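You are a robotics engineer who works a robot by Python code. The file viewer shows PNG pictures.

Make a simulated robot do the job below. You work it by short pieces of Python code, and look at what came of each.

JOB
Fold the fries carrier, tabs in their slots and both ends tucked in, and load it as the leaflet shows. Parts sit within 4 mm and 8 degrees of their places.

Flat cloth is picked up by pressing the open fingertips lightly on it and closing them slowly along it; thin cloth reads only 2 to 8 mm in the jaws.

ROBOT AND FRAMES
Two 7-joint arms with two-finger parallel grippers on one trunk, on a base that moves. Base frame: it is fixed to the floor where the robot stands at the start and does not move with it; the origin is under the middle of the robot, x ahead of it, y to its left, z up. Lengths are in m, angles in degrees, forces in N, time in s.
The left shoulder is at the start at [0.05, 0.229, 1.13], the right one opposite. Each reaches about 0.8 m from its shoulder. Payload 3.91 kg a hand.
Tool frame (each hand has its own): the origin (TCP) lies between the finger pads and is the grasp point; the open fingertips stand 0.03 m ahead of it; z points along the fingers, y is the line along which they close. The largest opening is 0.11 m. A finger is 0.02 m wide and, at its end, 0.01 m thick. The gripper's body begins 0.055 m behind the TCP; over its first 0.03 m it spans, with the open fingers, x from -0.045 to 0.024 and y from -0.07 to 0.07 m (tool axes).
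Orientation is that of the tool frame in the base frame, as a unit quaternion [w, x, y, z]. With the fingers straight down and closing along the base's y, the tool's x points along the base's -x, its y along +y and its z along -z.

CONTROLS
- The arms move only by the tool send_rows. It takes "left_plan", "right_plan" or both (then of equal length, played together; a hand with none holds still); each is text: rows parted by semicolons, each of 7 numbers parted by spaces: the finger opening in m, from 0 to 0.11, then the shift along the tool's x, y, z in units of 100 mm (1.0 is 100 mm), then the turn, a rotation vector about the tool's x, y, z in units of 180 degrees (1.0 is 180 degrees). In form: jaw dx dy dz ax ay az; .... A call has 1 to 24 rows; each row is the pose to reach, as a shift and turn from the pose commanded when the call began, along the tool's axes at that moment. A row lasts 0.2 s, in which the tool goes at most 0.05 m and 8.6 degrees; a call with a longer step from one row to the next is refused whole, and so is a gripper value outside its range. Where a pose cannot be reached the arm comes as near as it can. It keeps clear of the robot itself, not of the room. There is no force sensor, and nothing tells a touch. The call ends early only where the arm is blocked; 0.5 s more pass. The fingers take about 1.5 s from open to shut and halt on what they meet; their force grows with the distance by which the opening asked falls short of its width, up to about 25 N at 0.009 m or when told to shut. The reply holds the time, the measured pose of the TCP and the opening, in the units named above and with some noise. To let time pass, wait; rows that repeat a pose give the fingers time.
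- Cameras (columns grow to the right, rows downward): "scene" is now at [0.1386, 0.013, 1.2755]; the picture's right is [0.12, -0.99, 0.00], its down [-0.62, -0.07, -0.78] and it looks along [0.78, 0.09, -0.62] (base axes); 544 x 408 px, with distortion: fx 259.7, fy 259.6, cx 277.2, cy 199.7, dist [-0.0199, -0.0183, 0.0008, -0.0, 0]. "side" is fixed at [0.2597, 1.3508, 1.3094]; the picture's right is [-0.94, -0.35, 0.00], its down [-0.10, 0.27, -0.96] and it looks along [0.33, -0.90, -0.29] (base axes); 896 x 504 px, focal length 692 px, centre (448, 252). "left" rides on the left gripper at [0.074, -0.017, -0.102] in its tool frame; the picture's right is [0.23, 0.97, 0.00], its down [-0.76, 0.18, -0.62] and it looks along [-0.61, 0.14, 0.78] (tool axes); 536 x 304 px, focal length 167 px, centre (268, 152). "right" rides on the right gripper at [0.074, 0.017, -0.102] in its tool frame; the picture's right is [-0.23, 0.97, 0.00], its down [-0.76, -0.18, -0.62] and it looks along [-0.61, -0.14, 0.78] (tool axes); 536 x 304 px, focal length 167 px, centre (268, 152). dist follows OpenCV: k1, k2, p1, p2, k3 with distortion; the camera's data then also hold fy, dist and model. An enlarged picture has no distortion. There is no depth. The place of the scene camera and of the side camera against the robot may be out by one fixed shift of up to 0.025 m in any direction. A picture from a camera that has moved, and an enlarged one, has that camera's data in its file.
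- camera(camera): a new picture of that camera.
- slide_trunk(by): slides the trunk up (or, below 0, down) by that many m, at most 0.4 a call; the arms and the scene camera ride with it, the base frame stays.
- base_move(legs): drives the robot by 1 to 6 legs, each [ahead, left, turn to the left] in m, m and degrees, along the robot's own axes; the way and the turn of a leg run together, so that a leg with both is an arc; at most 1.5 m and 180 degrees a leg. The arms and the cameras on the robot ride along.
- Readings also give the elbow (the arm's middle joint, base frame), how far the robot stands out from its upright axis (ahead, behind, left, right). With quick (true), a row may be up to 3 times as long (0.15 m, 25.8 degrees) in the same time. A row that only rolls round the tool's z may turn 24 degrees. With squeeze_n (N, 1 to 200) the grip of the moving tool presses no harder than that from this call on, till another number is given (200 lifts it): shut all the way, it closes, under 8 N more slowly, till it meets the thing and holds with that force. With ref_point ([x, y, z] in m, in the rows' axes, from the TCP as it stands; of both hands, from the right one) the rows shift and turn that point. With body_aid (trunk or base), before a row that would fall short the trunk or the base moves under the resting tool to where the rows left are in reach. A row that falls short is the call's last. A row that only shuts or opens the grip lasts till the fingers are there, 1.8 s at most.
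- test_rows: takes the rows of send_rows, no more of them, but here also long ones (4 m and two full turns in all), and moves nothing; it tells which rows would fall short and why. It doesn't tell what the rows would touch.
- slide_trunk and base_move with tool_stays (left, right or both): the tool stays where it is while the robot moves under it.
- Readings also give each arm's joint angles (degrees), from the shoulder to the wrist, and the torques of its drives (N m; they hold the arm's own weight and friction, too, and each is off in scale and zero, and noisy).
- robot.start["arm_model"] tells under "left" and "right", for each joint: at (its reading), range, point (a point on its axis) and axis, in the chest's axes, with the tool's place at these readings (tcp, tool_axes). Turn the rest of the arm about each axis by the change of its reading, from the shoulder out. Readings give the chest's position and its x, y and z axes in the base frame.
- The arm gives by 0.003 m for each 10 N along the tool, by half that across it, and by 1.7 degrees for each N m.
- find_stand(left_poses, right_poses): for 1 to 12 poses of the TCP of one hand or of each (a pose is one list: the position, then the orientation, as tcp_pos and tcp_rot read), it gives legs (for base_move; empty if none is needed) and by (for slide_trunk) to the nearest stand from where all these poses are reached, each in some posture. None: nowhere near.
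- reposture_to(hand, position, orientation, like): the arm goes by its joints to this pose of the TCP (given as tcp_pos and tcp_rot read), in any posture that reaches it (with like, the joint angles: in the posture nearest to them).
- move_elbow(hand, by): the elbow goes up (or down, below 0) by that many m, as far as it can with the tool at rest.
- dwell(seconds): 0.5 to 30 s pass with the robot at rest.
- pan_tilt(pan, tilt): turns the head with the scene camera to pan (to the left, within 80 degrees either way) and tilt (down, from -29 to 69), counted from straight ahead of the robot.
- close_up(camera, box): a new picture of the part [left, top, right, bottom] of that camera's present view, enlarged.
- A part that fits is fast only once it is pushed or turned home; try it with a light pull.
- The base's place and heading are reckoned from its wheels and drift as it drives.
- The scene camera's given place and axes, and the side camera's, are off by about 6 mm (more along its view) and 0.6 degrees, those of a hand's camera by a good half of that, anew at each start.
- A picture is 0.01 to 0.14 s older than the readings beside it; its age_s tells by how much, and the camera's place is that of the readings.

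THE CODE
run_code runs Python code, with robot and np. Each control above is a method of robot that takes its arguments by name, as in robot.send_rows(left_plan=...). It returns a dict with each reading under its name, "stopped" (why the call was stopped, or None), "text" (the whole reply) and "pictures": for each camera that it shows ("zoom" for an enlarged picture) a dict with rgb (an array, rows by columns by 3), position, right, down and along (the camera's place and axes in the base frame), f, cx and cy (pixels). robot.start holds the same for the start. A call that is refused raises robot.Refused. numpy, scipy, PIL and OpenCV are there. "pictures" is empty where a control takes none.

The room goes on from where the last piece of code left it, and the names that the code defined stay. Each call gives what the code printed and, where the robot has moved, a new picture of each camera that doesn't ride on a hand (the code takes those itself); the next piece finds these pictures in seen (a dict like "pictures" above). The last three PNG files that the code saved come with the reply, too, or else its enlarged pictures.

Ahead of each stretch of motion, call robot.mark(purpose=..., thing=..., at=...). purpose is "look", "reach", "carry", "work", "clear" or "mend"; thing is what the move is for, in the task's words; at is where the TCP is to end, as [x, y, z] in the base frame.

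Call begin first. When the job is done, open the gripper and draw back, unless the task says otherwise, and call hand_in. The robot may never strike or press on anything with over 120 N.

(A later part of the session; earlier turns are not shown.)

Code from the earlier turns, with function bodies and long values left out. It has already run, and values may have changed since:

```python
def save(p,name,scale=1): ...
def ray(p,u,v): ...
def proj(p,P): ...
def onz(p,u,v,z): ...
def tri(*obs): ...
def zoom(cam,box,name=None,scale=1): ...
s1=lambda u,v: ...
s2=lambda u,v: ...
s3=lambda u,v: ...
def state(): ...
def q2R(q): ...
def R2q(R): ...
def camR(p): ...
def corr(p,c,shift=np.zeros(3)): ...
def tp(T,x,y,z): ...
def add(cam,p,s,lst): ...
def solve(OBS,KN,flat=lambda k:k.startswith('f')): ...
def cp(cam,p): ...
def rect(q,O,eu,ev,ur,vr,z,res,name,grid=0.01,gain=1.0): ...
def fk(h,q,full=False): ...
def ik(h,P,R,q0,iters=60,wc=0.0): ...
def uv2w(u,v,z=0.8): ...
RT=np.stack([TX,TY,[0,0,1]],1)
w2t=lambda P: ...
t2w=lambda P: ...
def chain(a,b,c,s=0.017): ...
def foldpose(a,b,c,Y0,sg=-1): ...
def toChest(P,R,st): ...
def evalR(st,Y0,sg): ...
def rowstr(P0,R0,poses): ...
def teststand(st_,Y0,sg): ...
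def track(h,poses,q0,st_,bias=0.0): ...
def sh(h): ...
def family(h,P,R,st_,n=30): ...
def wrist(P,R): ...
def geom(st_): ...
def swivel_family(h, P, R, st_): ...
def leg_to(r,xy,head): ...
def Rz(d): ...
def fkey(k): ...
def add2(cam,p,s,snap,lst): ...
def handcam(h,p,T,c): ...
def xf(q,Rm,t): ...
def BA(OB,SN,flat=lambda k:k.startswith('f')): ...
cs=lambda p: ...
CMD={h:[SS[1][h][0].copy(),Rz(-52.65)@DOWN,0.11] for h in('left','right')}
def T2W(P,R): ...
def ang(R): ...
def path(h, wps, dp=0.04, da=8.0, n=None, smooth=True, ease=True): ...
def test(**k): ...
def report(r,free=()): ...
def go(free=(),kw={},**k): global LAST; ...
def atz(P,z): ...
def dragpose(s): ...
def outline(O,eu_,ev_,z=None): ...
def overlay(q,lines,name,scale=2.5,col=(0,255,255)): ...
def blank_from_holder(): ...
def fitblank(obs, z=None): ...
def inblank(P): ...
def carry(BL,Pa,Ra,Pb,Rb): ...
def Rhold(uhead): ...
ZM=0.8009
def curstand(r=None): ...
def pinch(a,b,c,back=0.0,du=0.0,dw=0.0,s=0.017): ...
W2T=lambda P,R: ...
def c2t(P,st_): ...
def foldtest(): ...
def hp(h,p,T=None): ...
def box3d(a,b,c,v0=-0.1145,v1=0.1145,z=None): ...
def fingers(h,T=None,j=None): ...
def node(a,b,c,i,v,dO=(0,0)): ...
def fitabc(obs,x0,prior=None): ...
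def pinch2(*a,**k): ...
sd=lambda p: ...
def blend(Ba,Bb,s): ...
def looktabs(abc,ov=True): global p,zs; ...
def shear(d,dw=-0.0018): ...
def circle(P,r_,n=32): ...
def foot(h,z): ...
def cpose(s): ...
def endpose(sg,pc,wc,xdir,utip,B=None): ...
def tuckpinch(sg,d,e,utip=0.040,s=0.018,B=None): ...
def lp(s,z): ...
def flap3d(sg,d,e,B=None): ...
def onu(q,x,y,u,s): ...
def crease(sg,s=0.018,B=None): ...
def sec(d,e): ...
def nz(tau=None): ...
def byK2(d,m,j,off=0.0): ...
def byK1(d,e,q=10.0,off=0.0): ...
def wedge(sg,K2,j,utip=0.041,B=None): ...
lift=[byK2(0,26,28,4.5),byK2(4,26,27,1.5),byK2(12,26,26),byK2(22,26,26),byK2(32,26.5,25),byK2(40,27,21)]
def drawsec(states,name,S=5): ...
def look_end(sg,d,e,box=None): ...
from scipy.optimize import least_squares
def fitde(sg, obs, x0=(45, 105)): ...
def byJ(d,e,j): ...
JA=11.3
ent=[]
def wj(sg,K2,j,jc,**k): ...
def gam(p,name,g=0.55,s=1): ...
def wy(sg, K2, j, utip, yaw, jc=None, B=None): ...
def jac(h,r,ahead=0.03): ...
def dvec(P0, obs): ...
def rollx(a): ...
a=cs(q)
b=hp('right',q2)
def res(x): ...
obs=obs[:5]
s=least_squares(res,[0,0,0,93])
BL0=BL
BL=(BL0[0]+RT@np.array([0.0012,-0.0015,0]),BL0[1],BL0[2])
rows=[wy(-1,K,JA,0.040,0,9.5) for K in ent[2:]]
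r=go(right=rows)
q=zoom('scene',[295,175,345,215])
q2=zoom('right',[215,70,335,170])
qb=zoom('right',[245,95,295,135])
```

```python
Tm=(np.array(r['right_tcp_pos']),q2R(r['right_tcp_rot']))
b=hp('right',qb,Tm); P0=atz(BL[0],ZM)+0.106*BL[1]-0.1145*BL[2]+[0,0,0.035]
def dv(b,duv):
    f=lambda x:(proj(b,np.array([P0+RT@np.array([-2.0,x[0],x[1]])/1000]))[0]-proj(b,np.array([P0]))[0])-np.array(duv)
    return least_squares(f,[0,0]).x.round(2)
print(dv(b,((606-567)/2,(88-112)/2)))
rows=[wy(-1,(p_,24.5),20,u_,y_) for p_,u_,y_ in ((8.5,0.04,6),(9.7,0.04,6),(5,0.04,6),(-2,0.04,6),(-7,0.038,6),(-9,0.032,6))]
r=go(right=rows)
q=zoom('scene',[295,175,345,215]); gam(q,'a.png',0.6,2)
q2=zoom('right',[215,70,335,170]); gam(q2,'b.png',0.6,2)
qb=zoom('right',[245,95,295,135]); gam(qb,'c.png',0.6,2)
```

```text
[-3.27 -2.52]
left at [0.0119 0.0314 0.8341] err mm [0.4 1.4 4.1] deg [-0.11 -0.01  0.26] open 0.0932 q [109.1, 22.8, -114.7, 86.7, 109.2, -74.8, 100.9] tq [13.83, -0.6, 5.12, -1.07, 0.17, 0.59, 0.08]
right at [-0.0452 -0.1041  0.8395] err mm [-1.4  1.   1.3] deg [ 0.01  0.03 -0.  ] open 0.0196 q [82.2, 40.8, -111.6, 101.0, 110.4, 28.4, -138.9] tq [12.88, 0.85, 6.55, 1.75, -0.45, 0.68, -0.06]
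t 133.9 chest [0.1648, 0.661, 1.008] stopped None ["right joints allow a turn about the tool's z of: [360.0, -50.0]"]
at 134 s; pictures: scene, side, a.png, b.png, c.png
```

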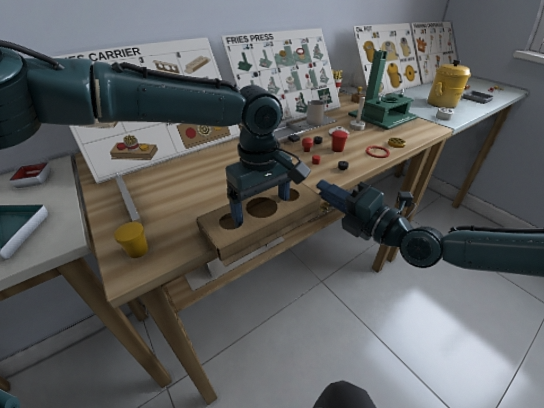

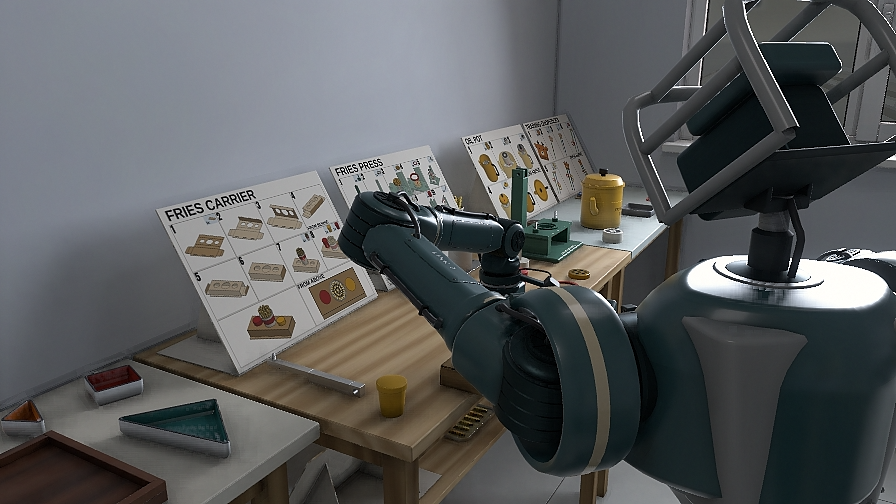

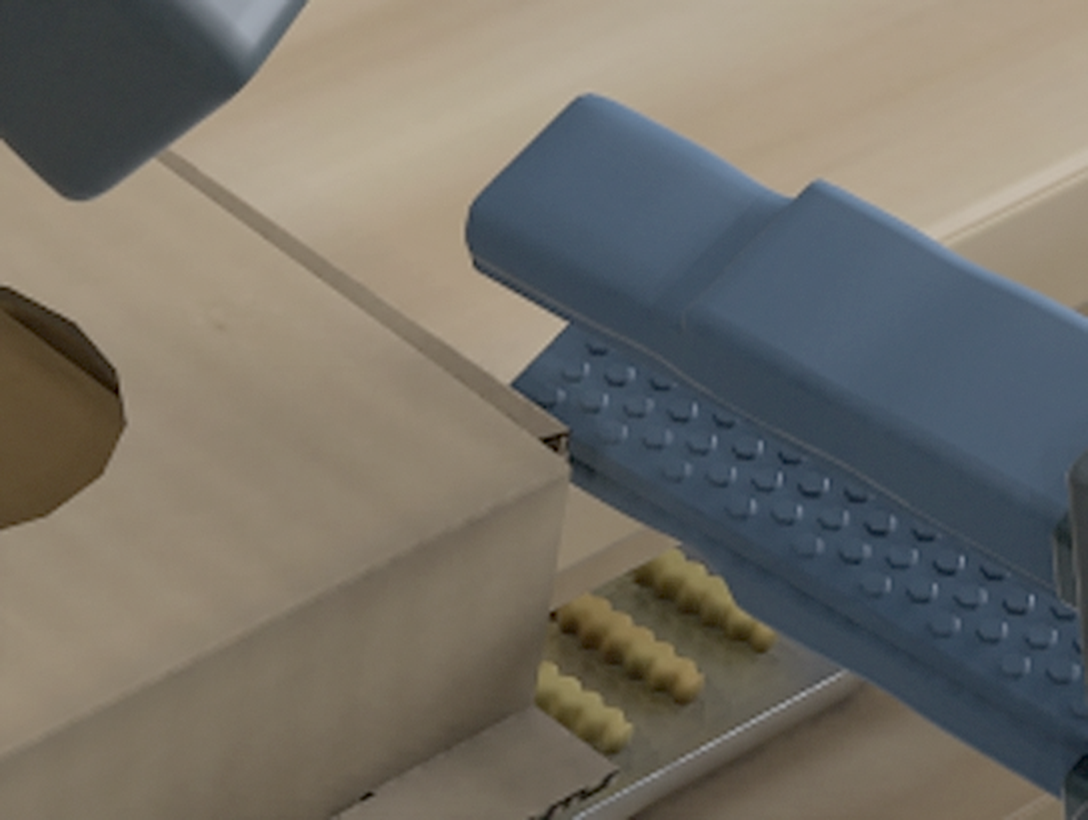

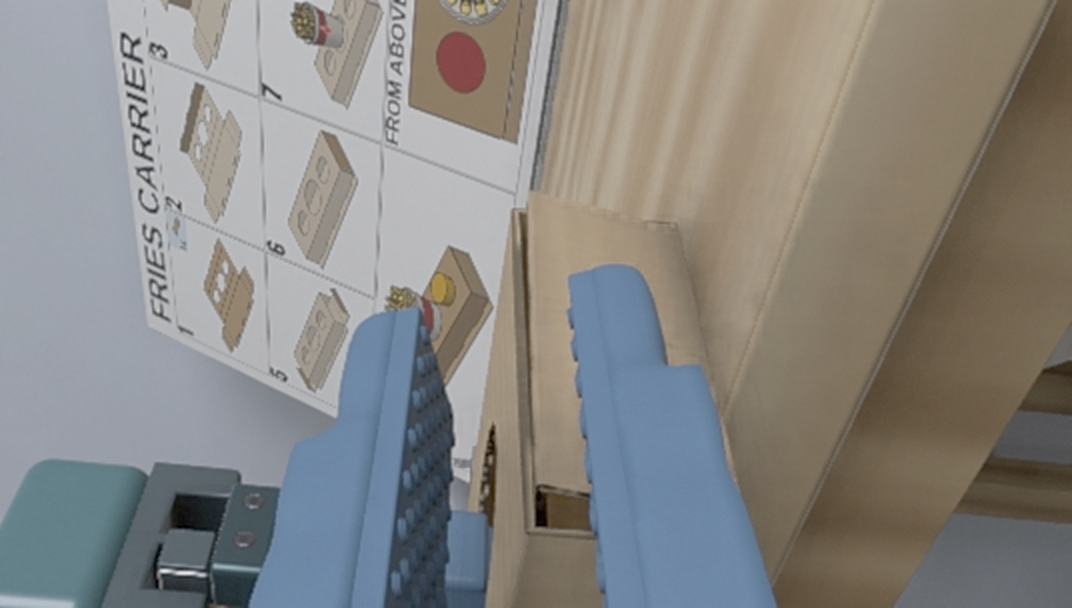

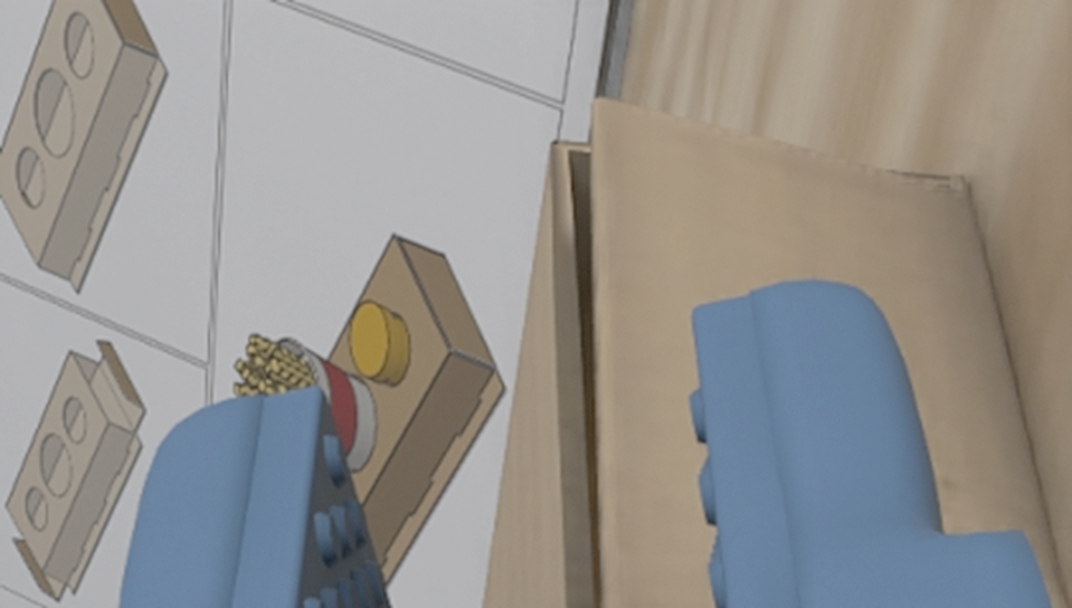

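```python
T=(CMD['right'][0],CMD['right'][1])
b=hp('right',qb,T); print('E rel. corner',dv(b,((597-554)/2,(98-142)/2)))
b2=hp('right',q2,T)
O,e_u,e_v=BL
def cpt(u,v,z): return atz(O,0.800)+u*e_u+v*e_v+[0,0,z]
def res(x):
    t=RT@x[:3]/1000; F=flap3d(-1,x[3],90)[0]
    out=[proj(b,np.array([cpt(0.105,-0.1145,0.0352)+t]))[0]-np.array([554,142])/2,
         proj(b,np.array([cpt(0.106,-0.1145,0.0005)+t]))[0]-np.array([968,176])/2,
         proj(b2,np.array([cpt(0.0121,-0.1145,0.0352)+t]))[0]-np.array([526,532])/2,
         proj(b,np.array([F[4]+t-0.0007*e_v+[0,0,0.0005]]))[0]-np.array([597,98])/2,
         proj(b2,np.array([F[1]+t-0.0007*e_v+[0,0,0.0005]]))[0]-np.array([536,485])/2]
    return np.concatenate(out)
s=least_squares(res,[0,0,0,85]); print(s.x.round(2),s.fun.round(1))
K=fingers('right',T,0.0196)
for f in K: print([(np.round((p-cpt(0,-0.1145,0.0009))@e_u*1000,1),np.round((p-cpt(0,-0.1145,0.0009))@e_v*1000-s.x[1],1),np.round((p[2]-ZM)*1000-s.x[2],1)) for p in f])
```

```text
E rel. corner [-5.3  -2.78]
[ 1.44  2.53 -0.45 81.92] [ 2.3 -2.2 -0.8  1.8 -5.5 -0.4  1.1  0.1  1.   0.9]
[(np.float64(4.1), np.float64(-33.3), np.float64(32.0)), (np.float64(34.0), np.float64(-30.2), np.float64(32.0)), (np.float64(32.0), np.float64(-11.5), np.float64(25.1)), (np.float64(2.2), np.float64(-14.6), np.float64(25.1))]
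[(np.float64(3.4), np.float64(-26.6), np.float64(50.4)), (np.float64(33.3), np.float64(-23.5), np.float64(50.4)), (np.float64(31.3), np.float64(-4.8), np.float64(43.6)), (np.float64(1.5), np.float64(-7.9), np.float64(43.6))]
at 134 s; pictures: none, as the robot has not moved
```

```python
rows=[wy(-1,(p_,25),20,u_,y_) for p_,u_,y_ in ((-8,0.046,7),(-5,0.057,8),(-0.5,0.059,8),(4,0.059,8),(8,0.059,8),(11,0.059,8),(13,0.059,8))]
robot.mark(purpose='work',thing='right end flap of the fries carrier',at=[float(x) for x in wy(-1,(0,25),20,0.059,8)[1]])
r=go(right=rows)
q=zoom('scene',[295,175,345,215]); gam(q,'a.png',0.6,2)
q2=zoom('right',[215,70,335,170]); gam(q2,'b.png',0.6,2)
qb=zoom('right',[245,95,295,135]); gam(qb,'c.png',0.6,2)
```

```text
left at [0.0106 0.0326 0.8332] err mm [-0.9  2.6  3.2] deg [ 0.24 -0.1   0.38] open 0.093 q [109.2, 23.1, -114.8, 87.1, 109.2, -74.9, 101.1] tq [14.53, -1.64, 6.68, -1.84, -0.12, 1.58, -0.07]
right at [-0.0162 -0.0921  0.8396] err mm [ 0.3 -8.   0.9] deg [-0.58 -0.31 -1.78] open 0.0203 q [81.9, 35.7, -110.5, 97.0, 113.3, 28.4, -141.1] tq [10.77, -8.4, 5.01, 10.0, -1.5, -1.04, 0.04]
t 135.6 chest [0.1646, 0.6606, 1.0081] stopped None ["right joints allow a turn about the tool's z of: [360.0, -50.0]"]
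at 136 s; pictures: scene, side, a.png, b.png, c.png
```

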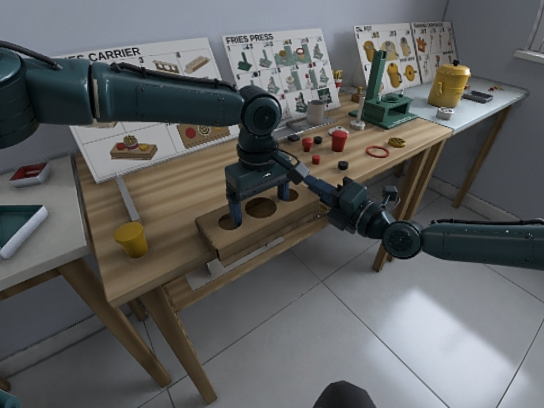

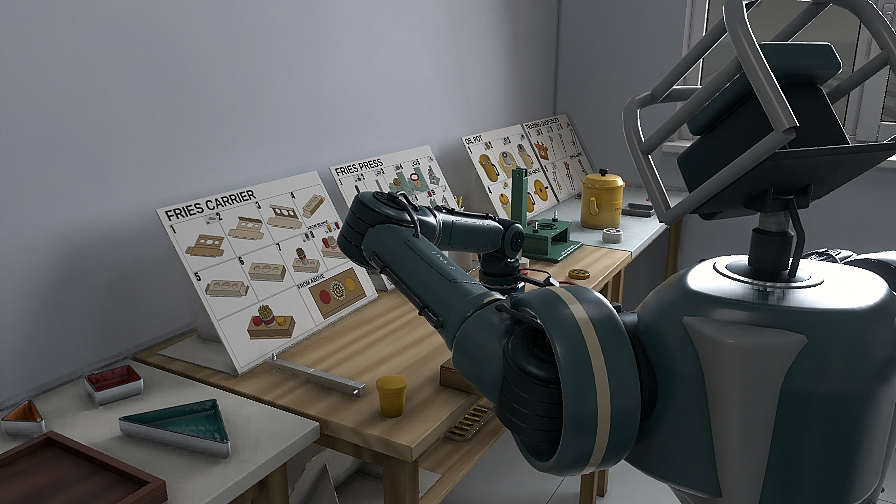

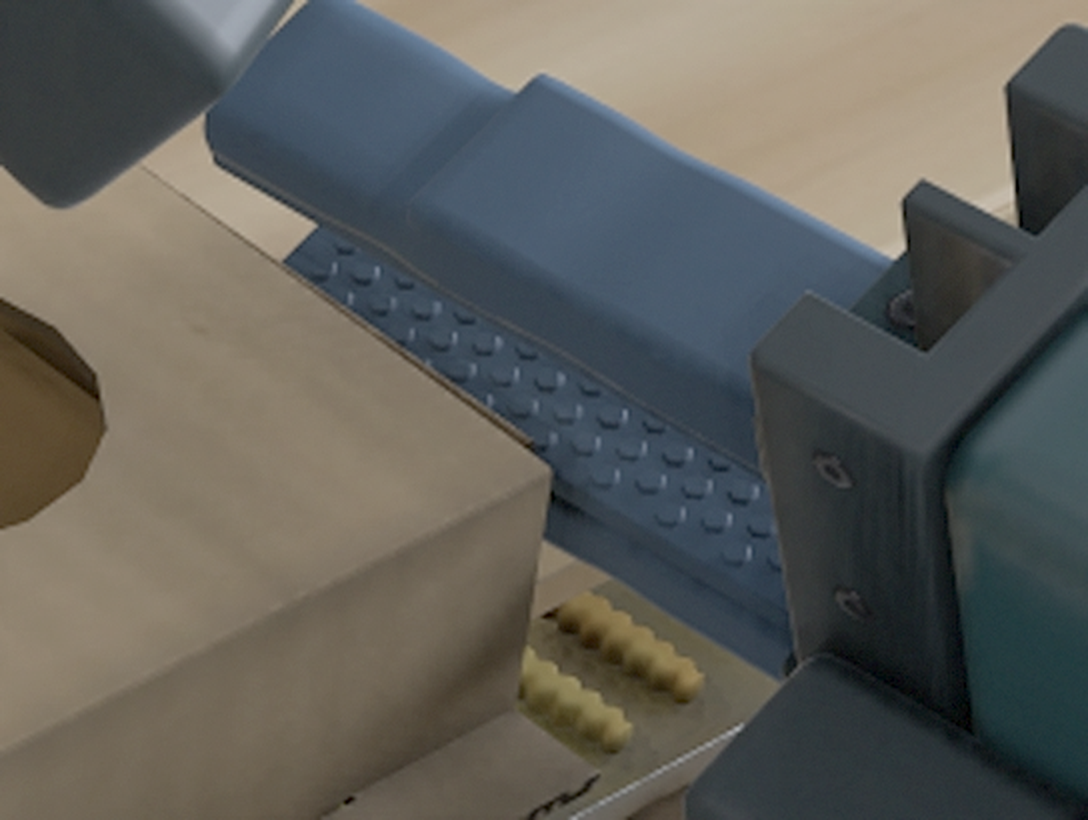

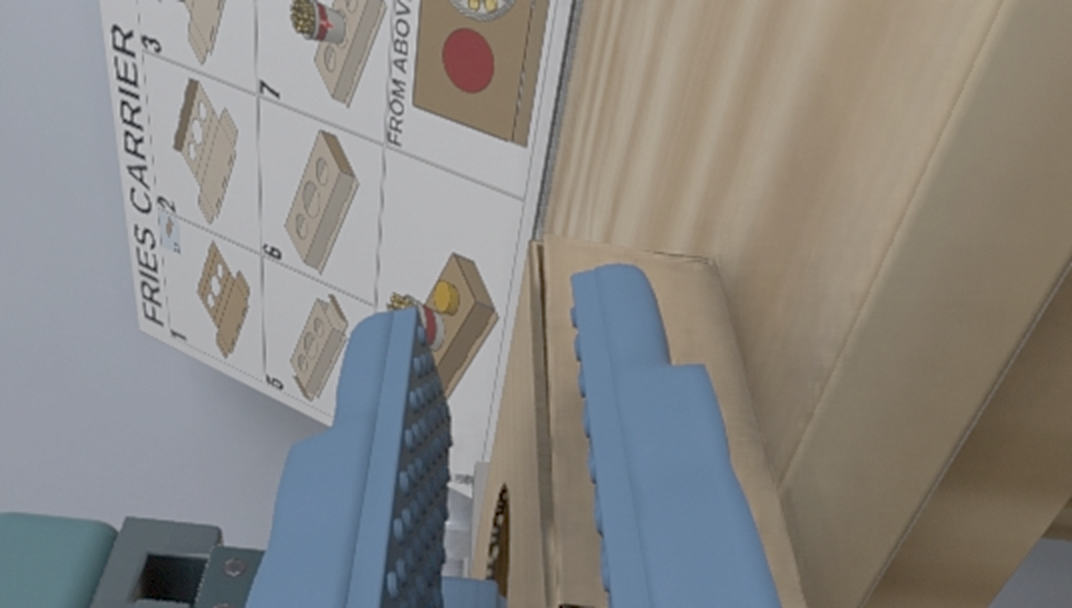

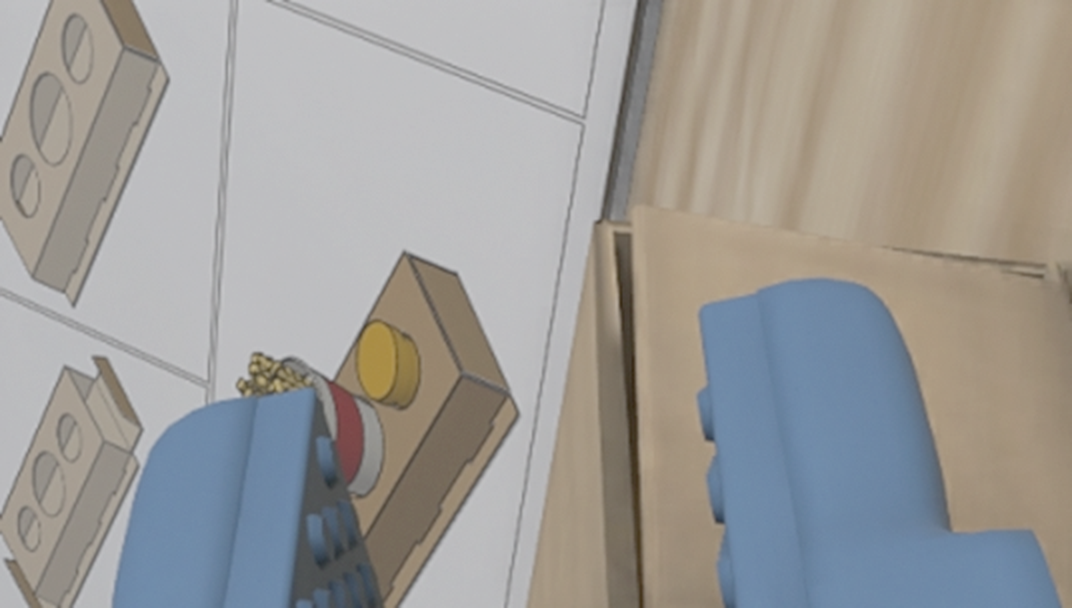

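```python
Tm=(np.array(r['right_tcp_pos']),q2R(r['right_tcp_rot']))
P0=cpt(0.106,-0.1145+0.004,0.0359)
print(dv(hp('right',qb,Tm),((633-595)/2,(205-221)/2)))
qc=zoom('right',[260,105,290,129]); gam(qc,'a.png',0.7,2)
qd=zoom('right',[255,150,315,200]); gam(qd,'b.png',0.7,2)
```

```text
[-2.75 -2.29]
at 136 s; pictures: a.png, b.png
```

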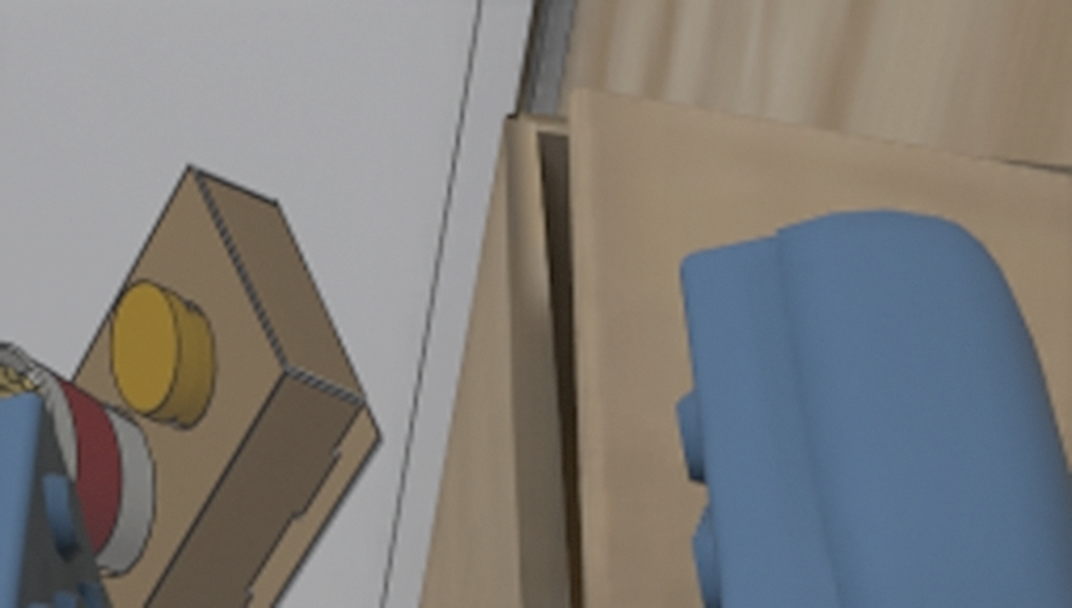

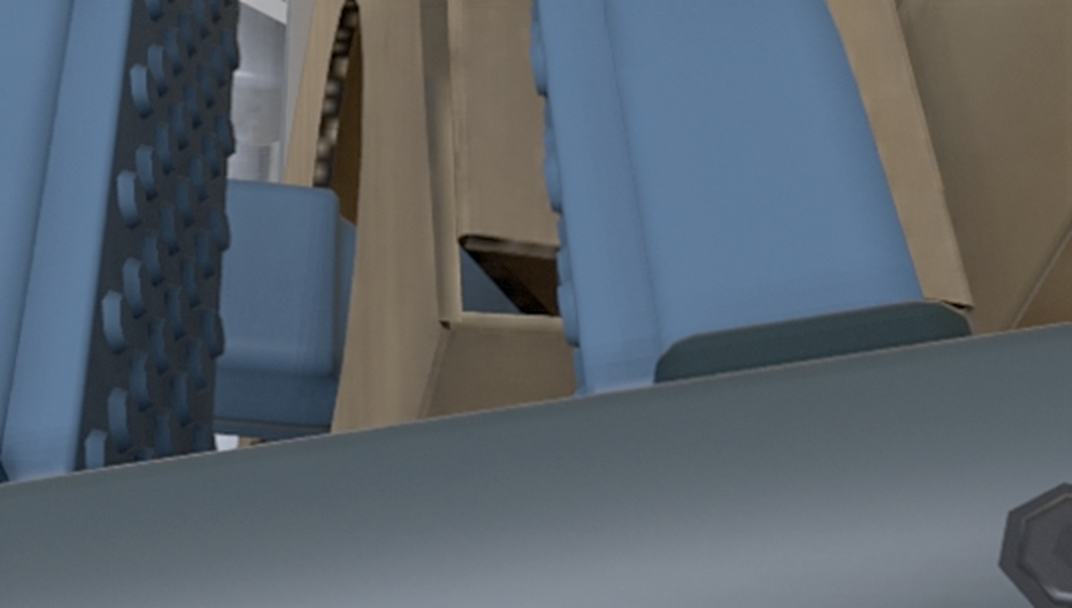

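```python
BLs=BL
b2=hp('right',q2,Tm); bd=hp('right',qd,Tm); bq=hp('right',qb,Tm)
def res(x):
    t=RT@x[:3]/1000
    return np.concatenate([proj(bq,np.array([cpt(0.105,-0.1145,0.0352)+t]))[0]-np.array([595,221])/2,
      proj(bq,np.array([cpt(0.106,-0.1145,0.0005)+t]))[0]-np.array([1060,262])/2,
      proj(bd,np.array([cpt(0.0121,-0.1145,0.0352)+t]))[0]-np.array([443,325])/2])
s=least_squares(res,[0,0,0]); print(s.x.round(2),s.fun.round(1))
B2=(BL[0]+RT@s.x/1000,BL[1],BL[2])
BL=B2
L=box3d(90,90,90)+flap3d(-1,86.5,93.5)
overlay(bd,L,'a.png',2)
overlay(bd,flap3d(-1,86.5,130),'b.png',2)
BL=BLs
gam(qd,'c.png',0.4,2)
```

```text
[ 2.68  7.42 -1.37] [ 7.  -1.8  3.6  3.4 -8.5 -1.3]
at 136 s; pictures: a.png, b.png, c.png
```

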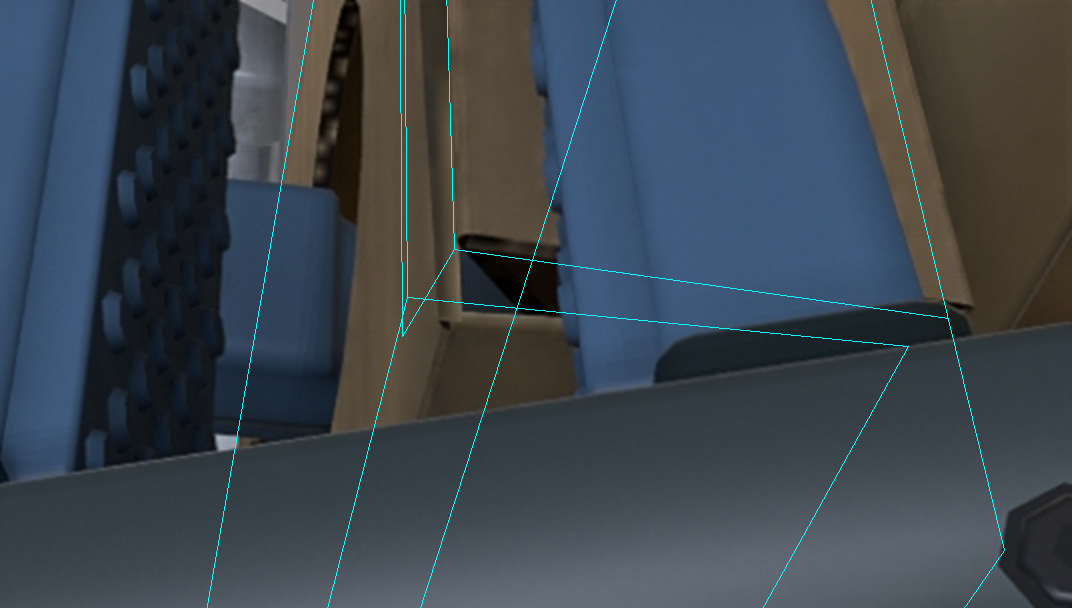

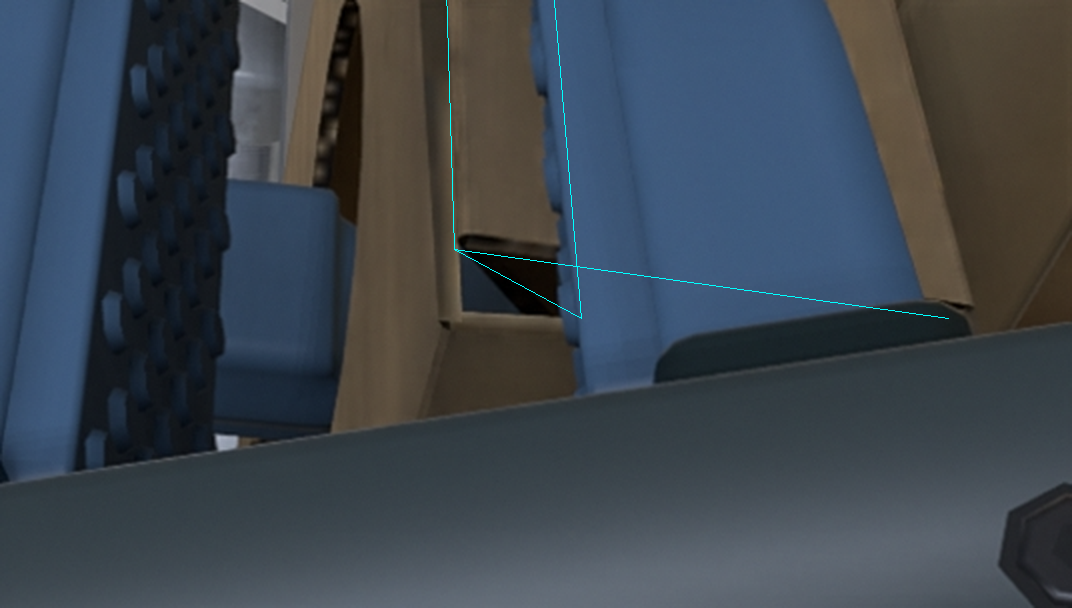

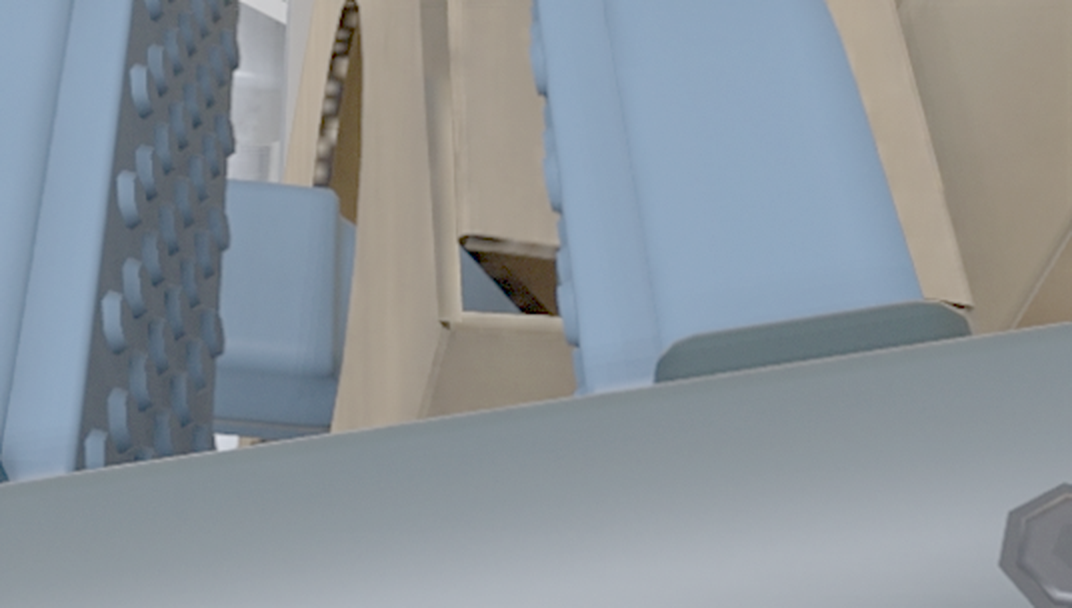

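```python
qh=zoom('scene',[272,183,308,210]); gam(qh,'a.png',0.5,2)
ql=robot.camera(camera='left')['pictures']['left']; gam(ql,'b.png',0.6,2)
qk=zoom('scene',[212,208,248,235]); gam(qk,'c.png',0.5,2)
KEEP={'16N':(q,q2,qb,qd,qh,Tm)}
```

```text
at 136 s; pictures: a.png, b.png, c.png
```

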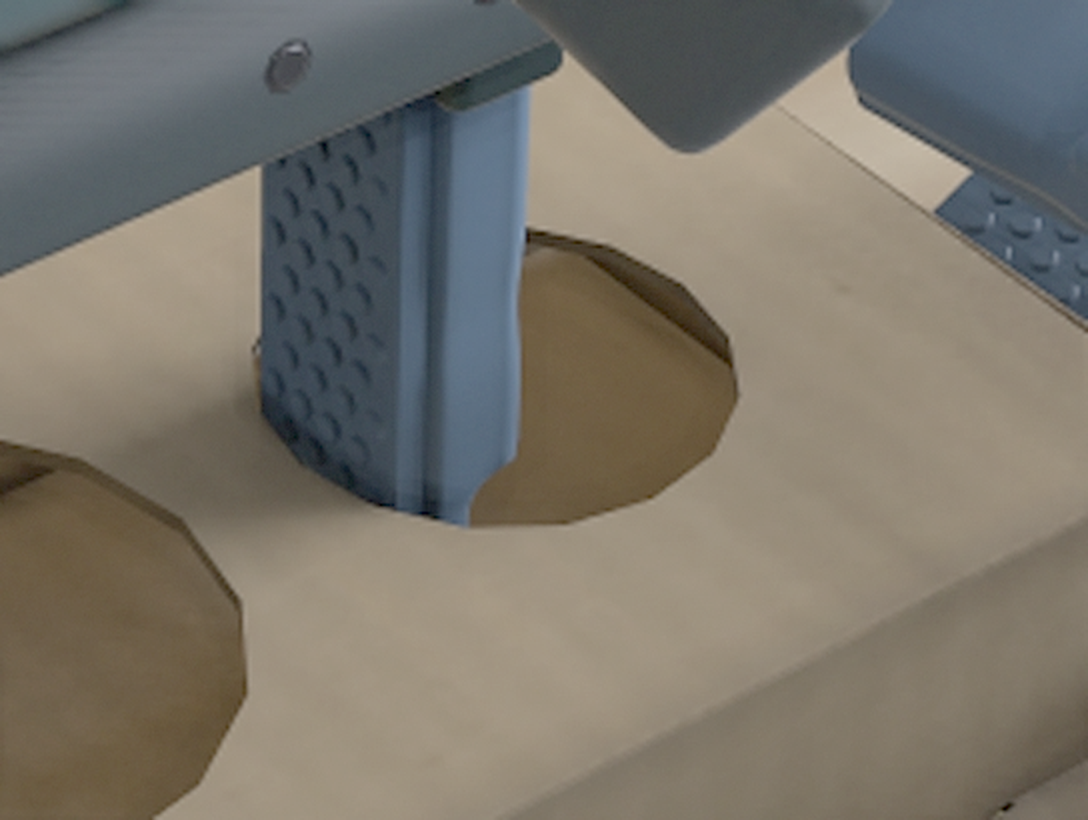

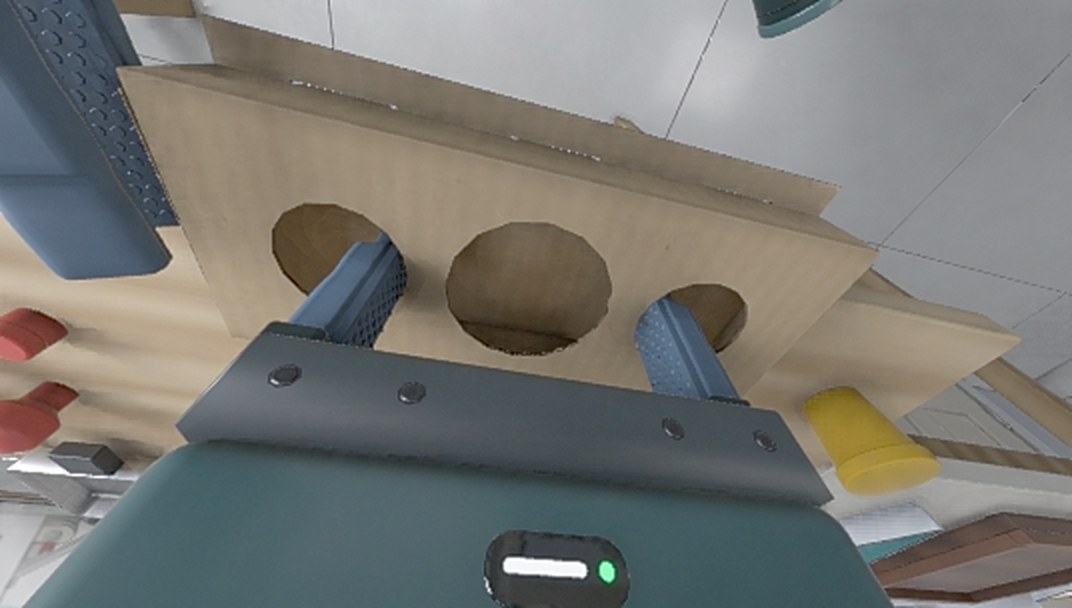

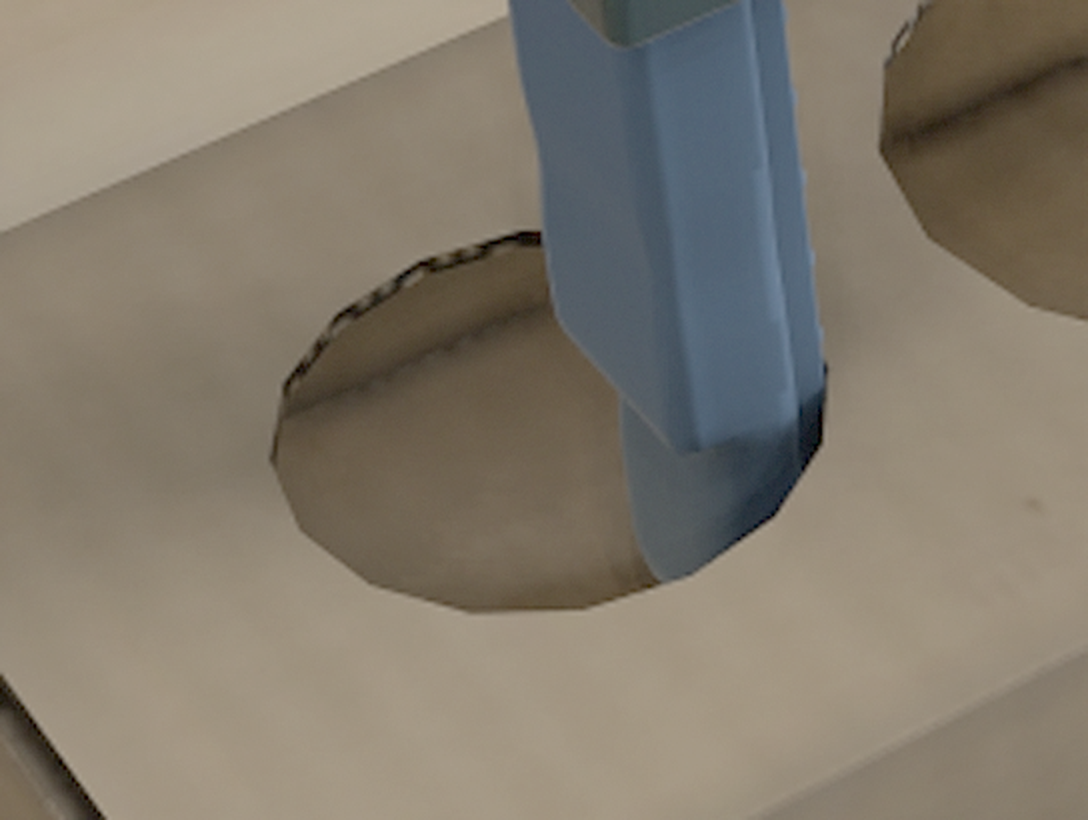

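```python
a=cs(qh)
def poly_hole(v0,r_,z=0.0358,t=np.zeros(3),u0=0.0585): return circle(cpt(u0,v0,z)+t,r_,32)
rim=[(530,228),(610,243),(685,285),(728,330),(739,395),(712,455),(652,498),(570,524),(472,528),(360,502),(300,465),(261,412),(254,350)]
Pw=np.array([onz(a,u/2,v/2,0.8356) for u,v in rim])
def fitc(Pw):
    s=least_squares(lambda x:np.linalg.norm(Pw[:,:2]-x[:2],axis=1)-x[2],[*Pw[:,:2].mean(0),0.02]); return s.x,s.fun
x,f=fitc(Pw); print(inblank([*x[:2],0.8]),x[2],(f*1000).round(1))
BL=BLs; t=np.array([*x[:2],0])-atz(cpt(0.0585,-0.067,0),0); print(RT.T@t*1000)
B2=(BL[0]+t,BL[1],BL[2])
L=[poly_hole(-0.067,0.0225,t=t)]
for e in (93.5,105,120,135): 
    F=flap3d(-1,86.5,e,B2)[0]; L.append(F[2:4]); print(e,(proj(a,np.array([F[2]*0.35+F[3]*0.65]))[0]*2).round())
F=flap3d(-1,86.5,90,B2)[0]; L.append(F[[0,5]]+[0,0,0.0008]+0.0008*BL[2]); print('hinge',(proj(a,np.array([F[0]*0.1+F[5]*0.9]))[0]*2).round())
overlay(a,L,'a.png',2)
```

```text
[ 56.8783 -60.0052] 0.022423369125431834 [ 0.1  0.4 -0.1 -0.1 -0.4 -0.1  0.   0.2  0.2  0.2  0.  -0.3 -0.2]
[-1.6217  6.9948  0.    ]
93.5 [667. 230.]
105 [668. 262.]
120 [680. 298.]
135 [701. 323.]
hinge [636. 303.]
at 136 s; pictures: a.png
```

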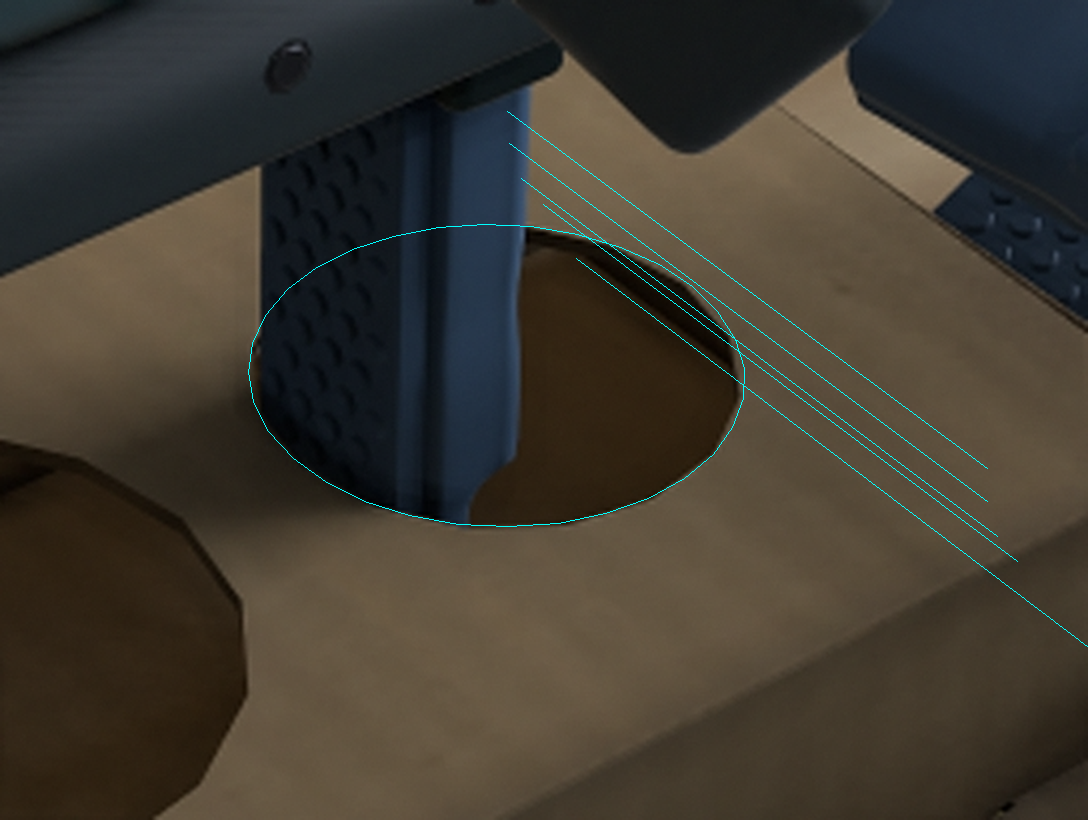

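```python
qa=zoom('left',[335,135,395,183]); gam(qa,'a.png',0.5,2)
qb2=zoom('left',[125,92,205,156]); gam(qb2,'b.png',0.45,2)
TL=(np.array(r['left_tcp_pos']),q2R(r['left_tcp_rot']))
c=hp('left',qa,TL)
L=[poly_hole(0.067,0.0225,t=t)]
for e in (93.5,105,120,135): 
    F=flap3d(1,87,e,B2)[0]; L.append(F[2:4])
overlay(c,L,'c.png',2)
```

```text
at 136 s; pictures: a.png, b.png, c.png
```

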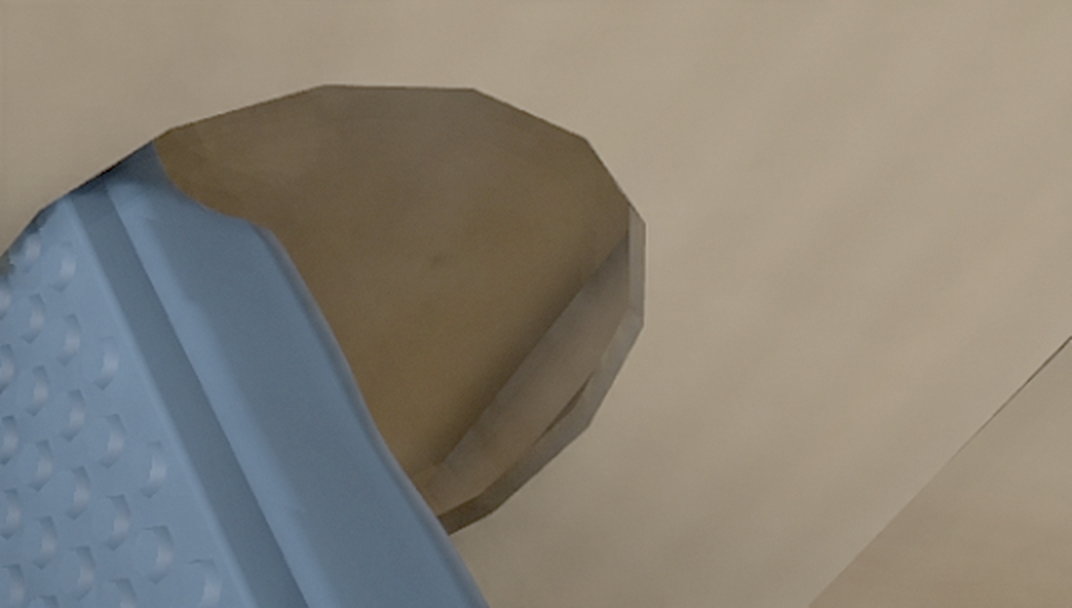

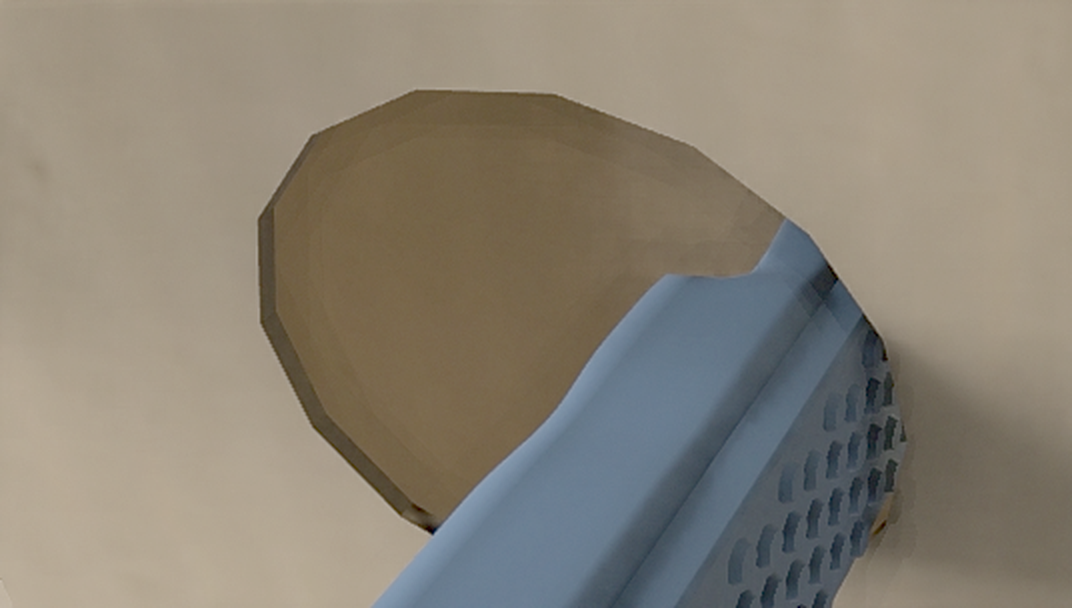

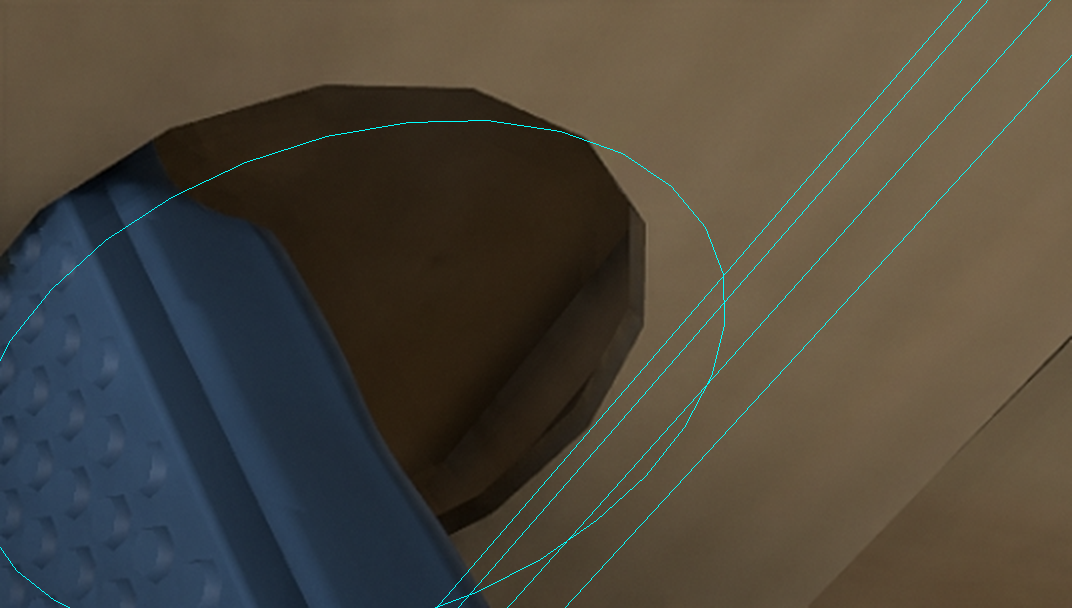

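```python
rows=[wy(-1,(p_,25),20,u_,y_) for p_,u_,y_ in ((8,0.059,8),(1,0.059,8),(-5,0.057,8),(-8,0.05,8))]
robot.mark(purpose='clear',thing='right end flap of the fries carrier',at=[float(x) for x in rows[-1][1]])
r=go(right=rows)
q2=zoom('right',[215,70,335,170]); gam(q2,'a.png',0.6,2)
qb=zoom('right',[245,95,295,135]); gam(qb,'b.png',0.6,2)
qd=zoom('right',[255,140,315,190]); gam(qd,'c.png',0.45,2)
```

```text
left at [0.0114 0.0309 0.8352] err mm [-0.1  0.9  5.2] deg [ 0.24 -0.1   0.26] open 0.0932 q [109.1, 22.7, -114.7, 86.5, 109.3, -75.1, 100.9] tq [13.37, -0.63, 5.64, -1.04, 0.19, 0.67, -0.01]
right at [-0.0246 -0.1038  0.8395] err mm [0.9 1.3 0.8] deg [-0.04  0.05 -0.2 ] open 0.0193 q [81.4, 37.9, -109.6, 96.3, 104.9, 25.9, -132.9] tq [14.56, 0.27, 6.44, 1.84, -0.36, 0.75, -0.07]
t 136.7 chest [0.1647, 0.6609, 1.008] stopped None ["right joints allow a turn about the tool's z of: [360.0, -50.0]"]
at 137 s; pictures: scene, side, a.png, b.png, c.png
```

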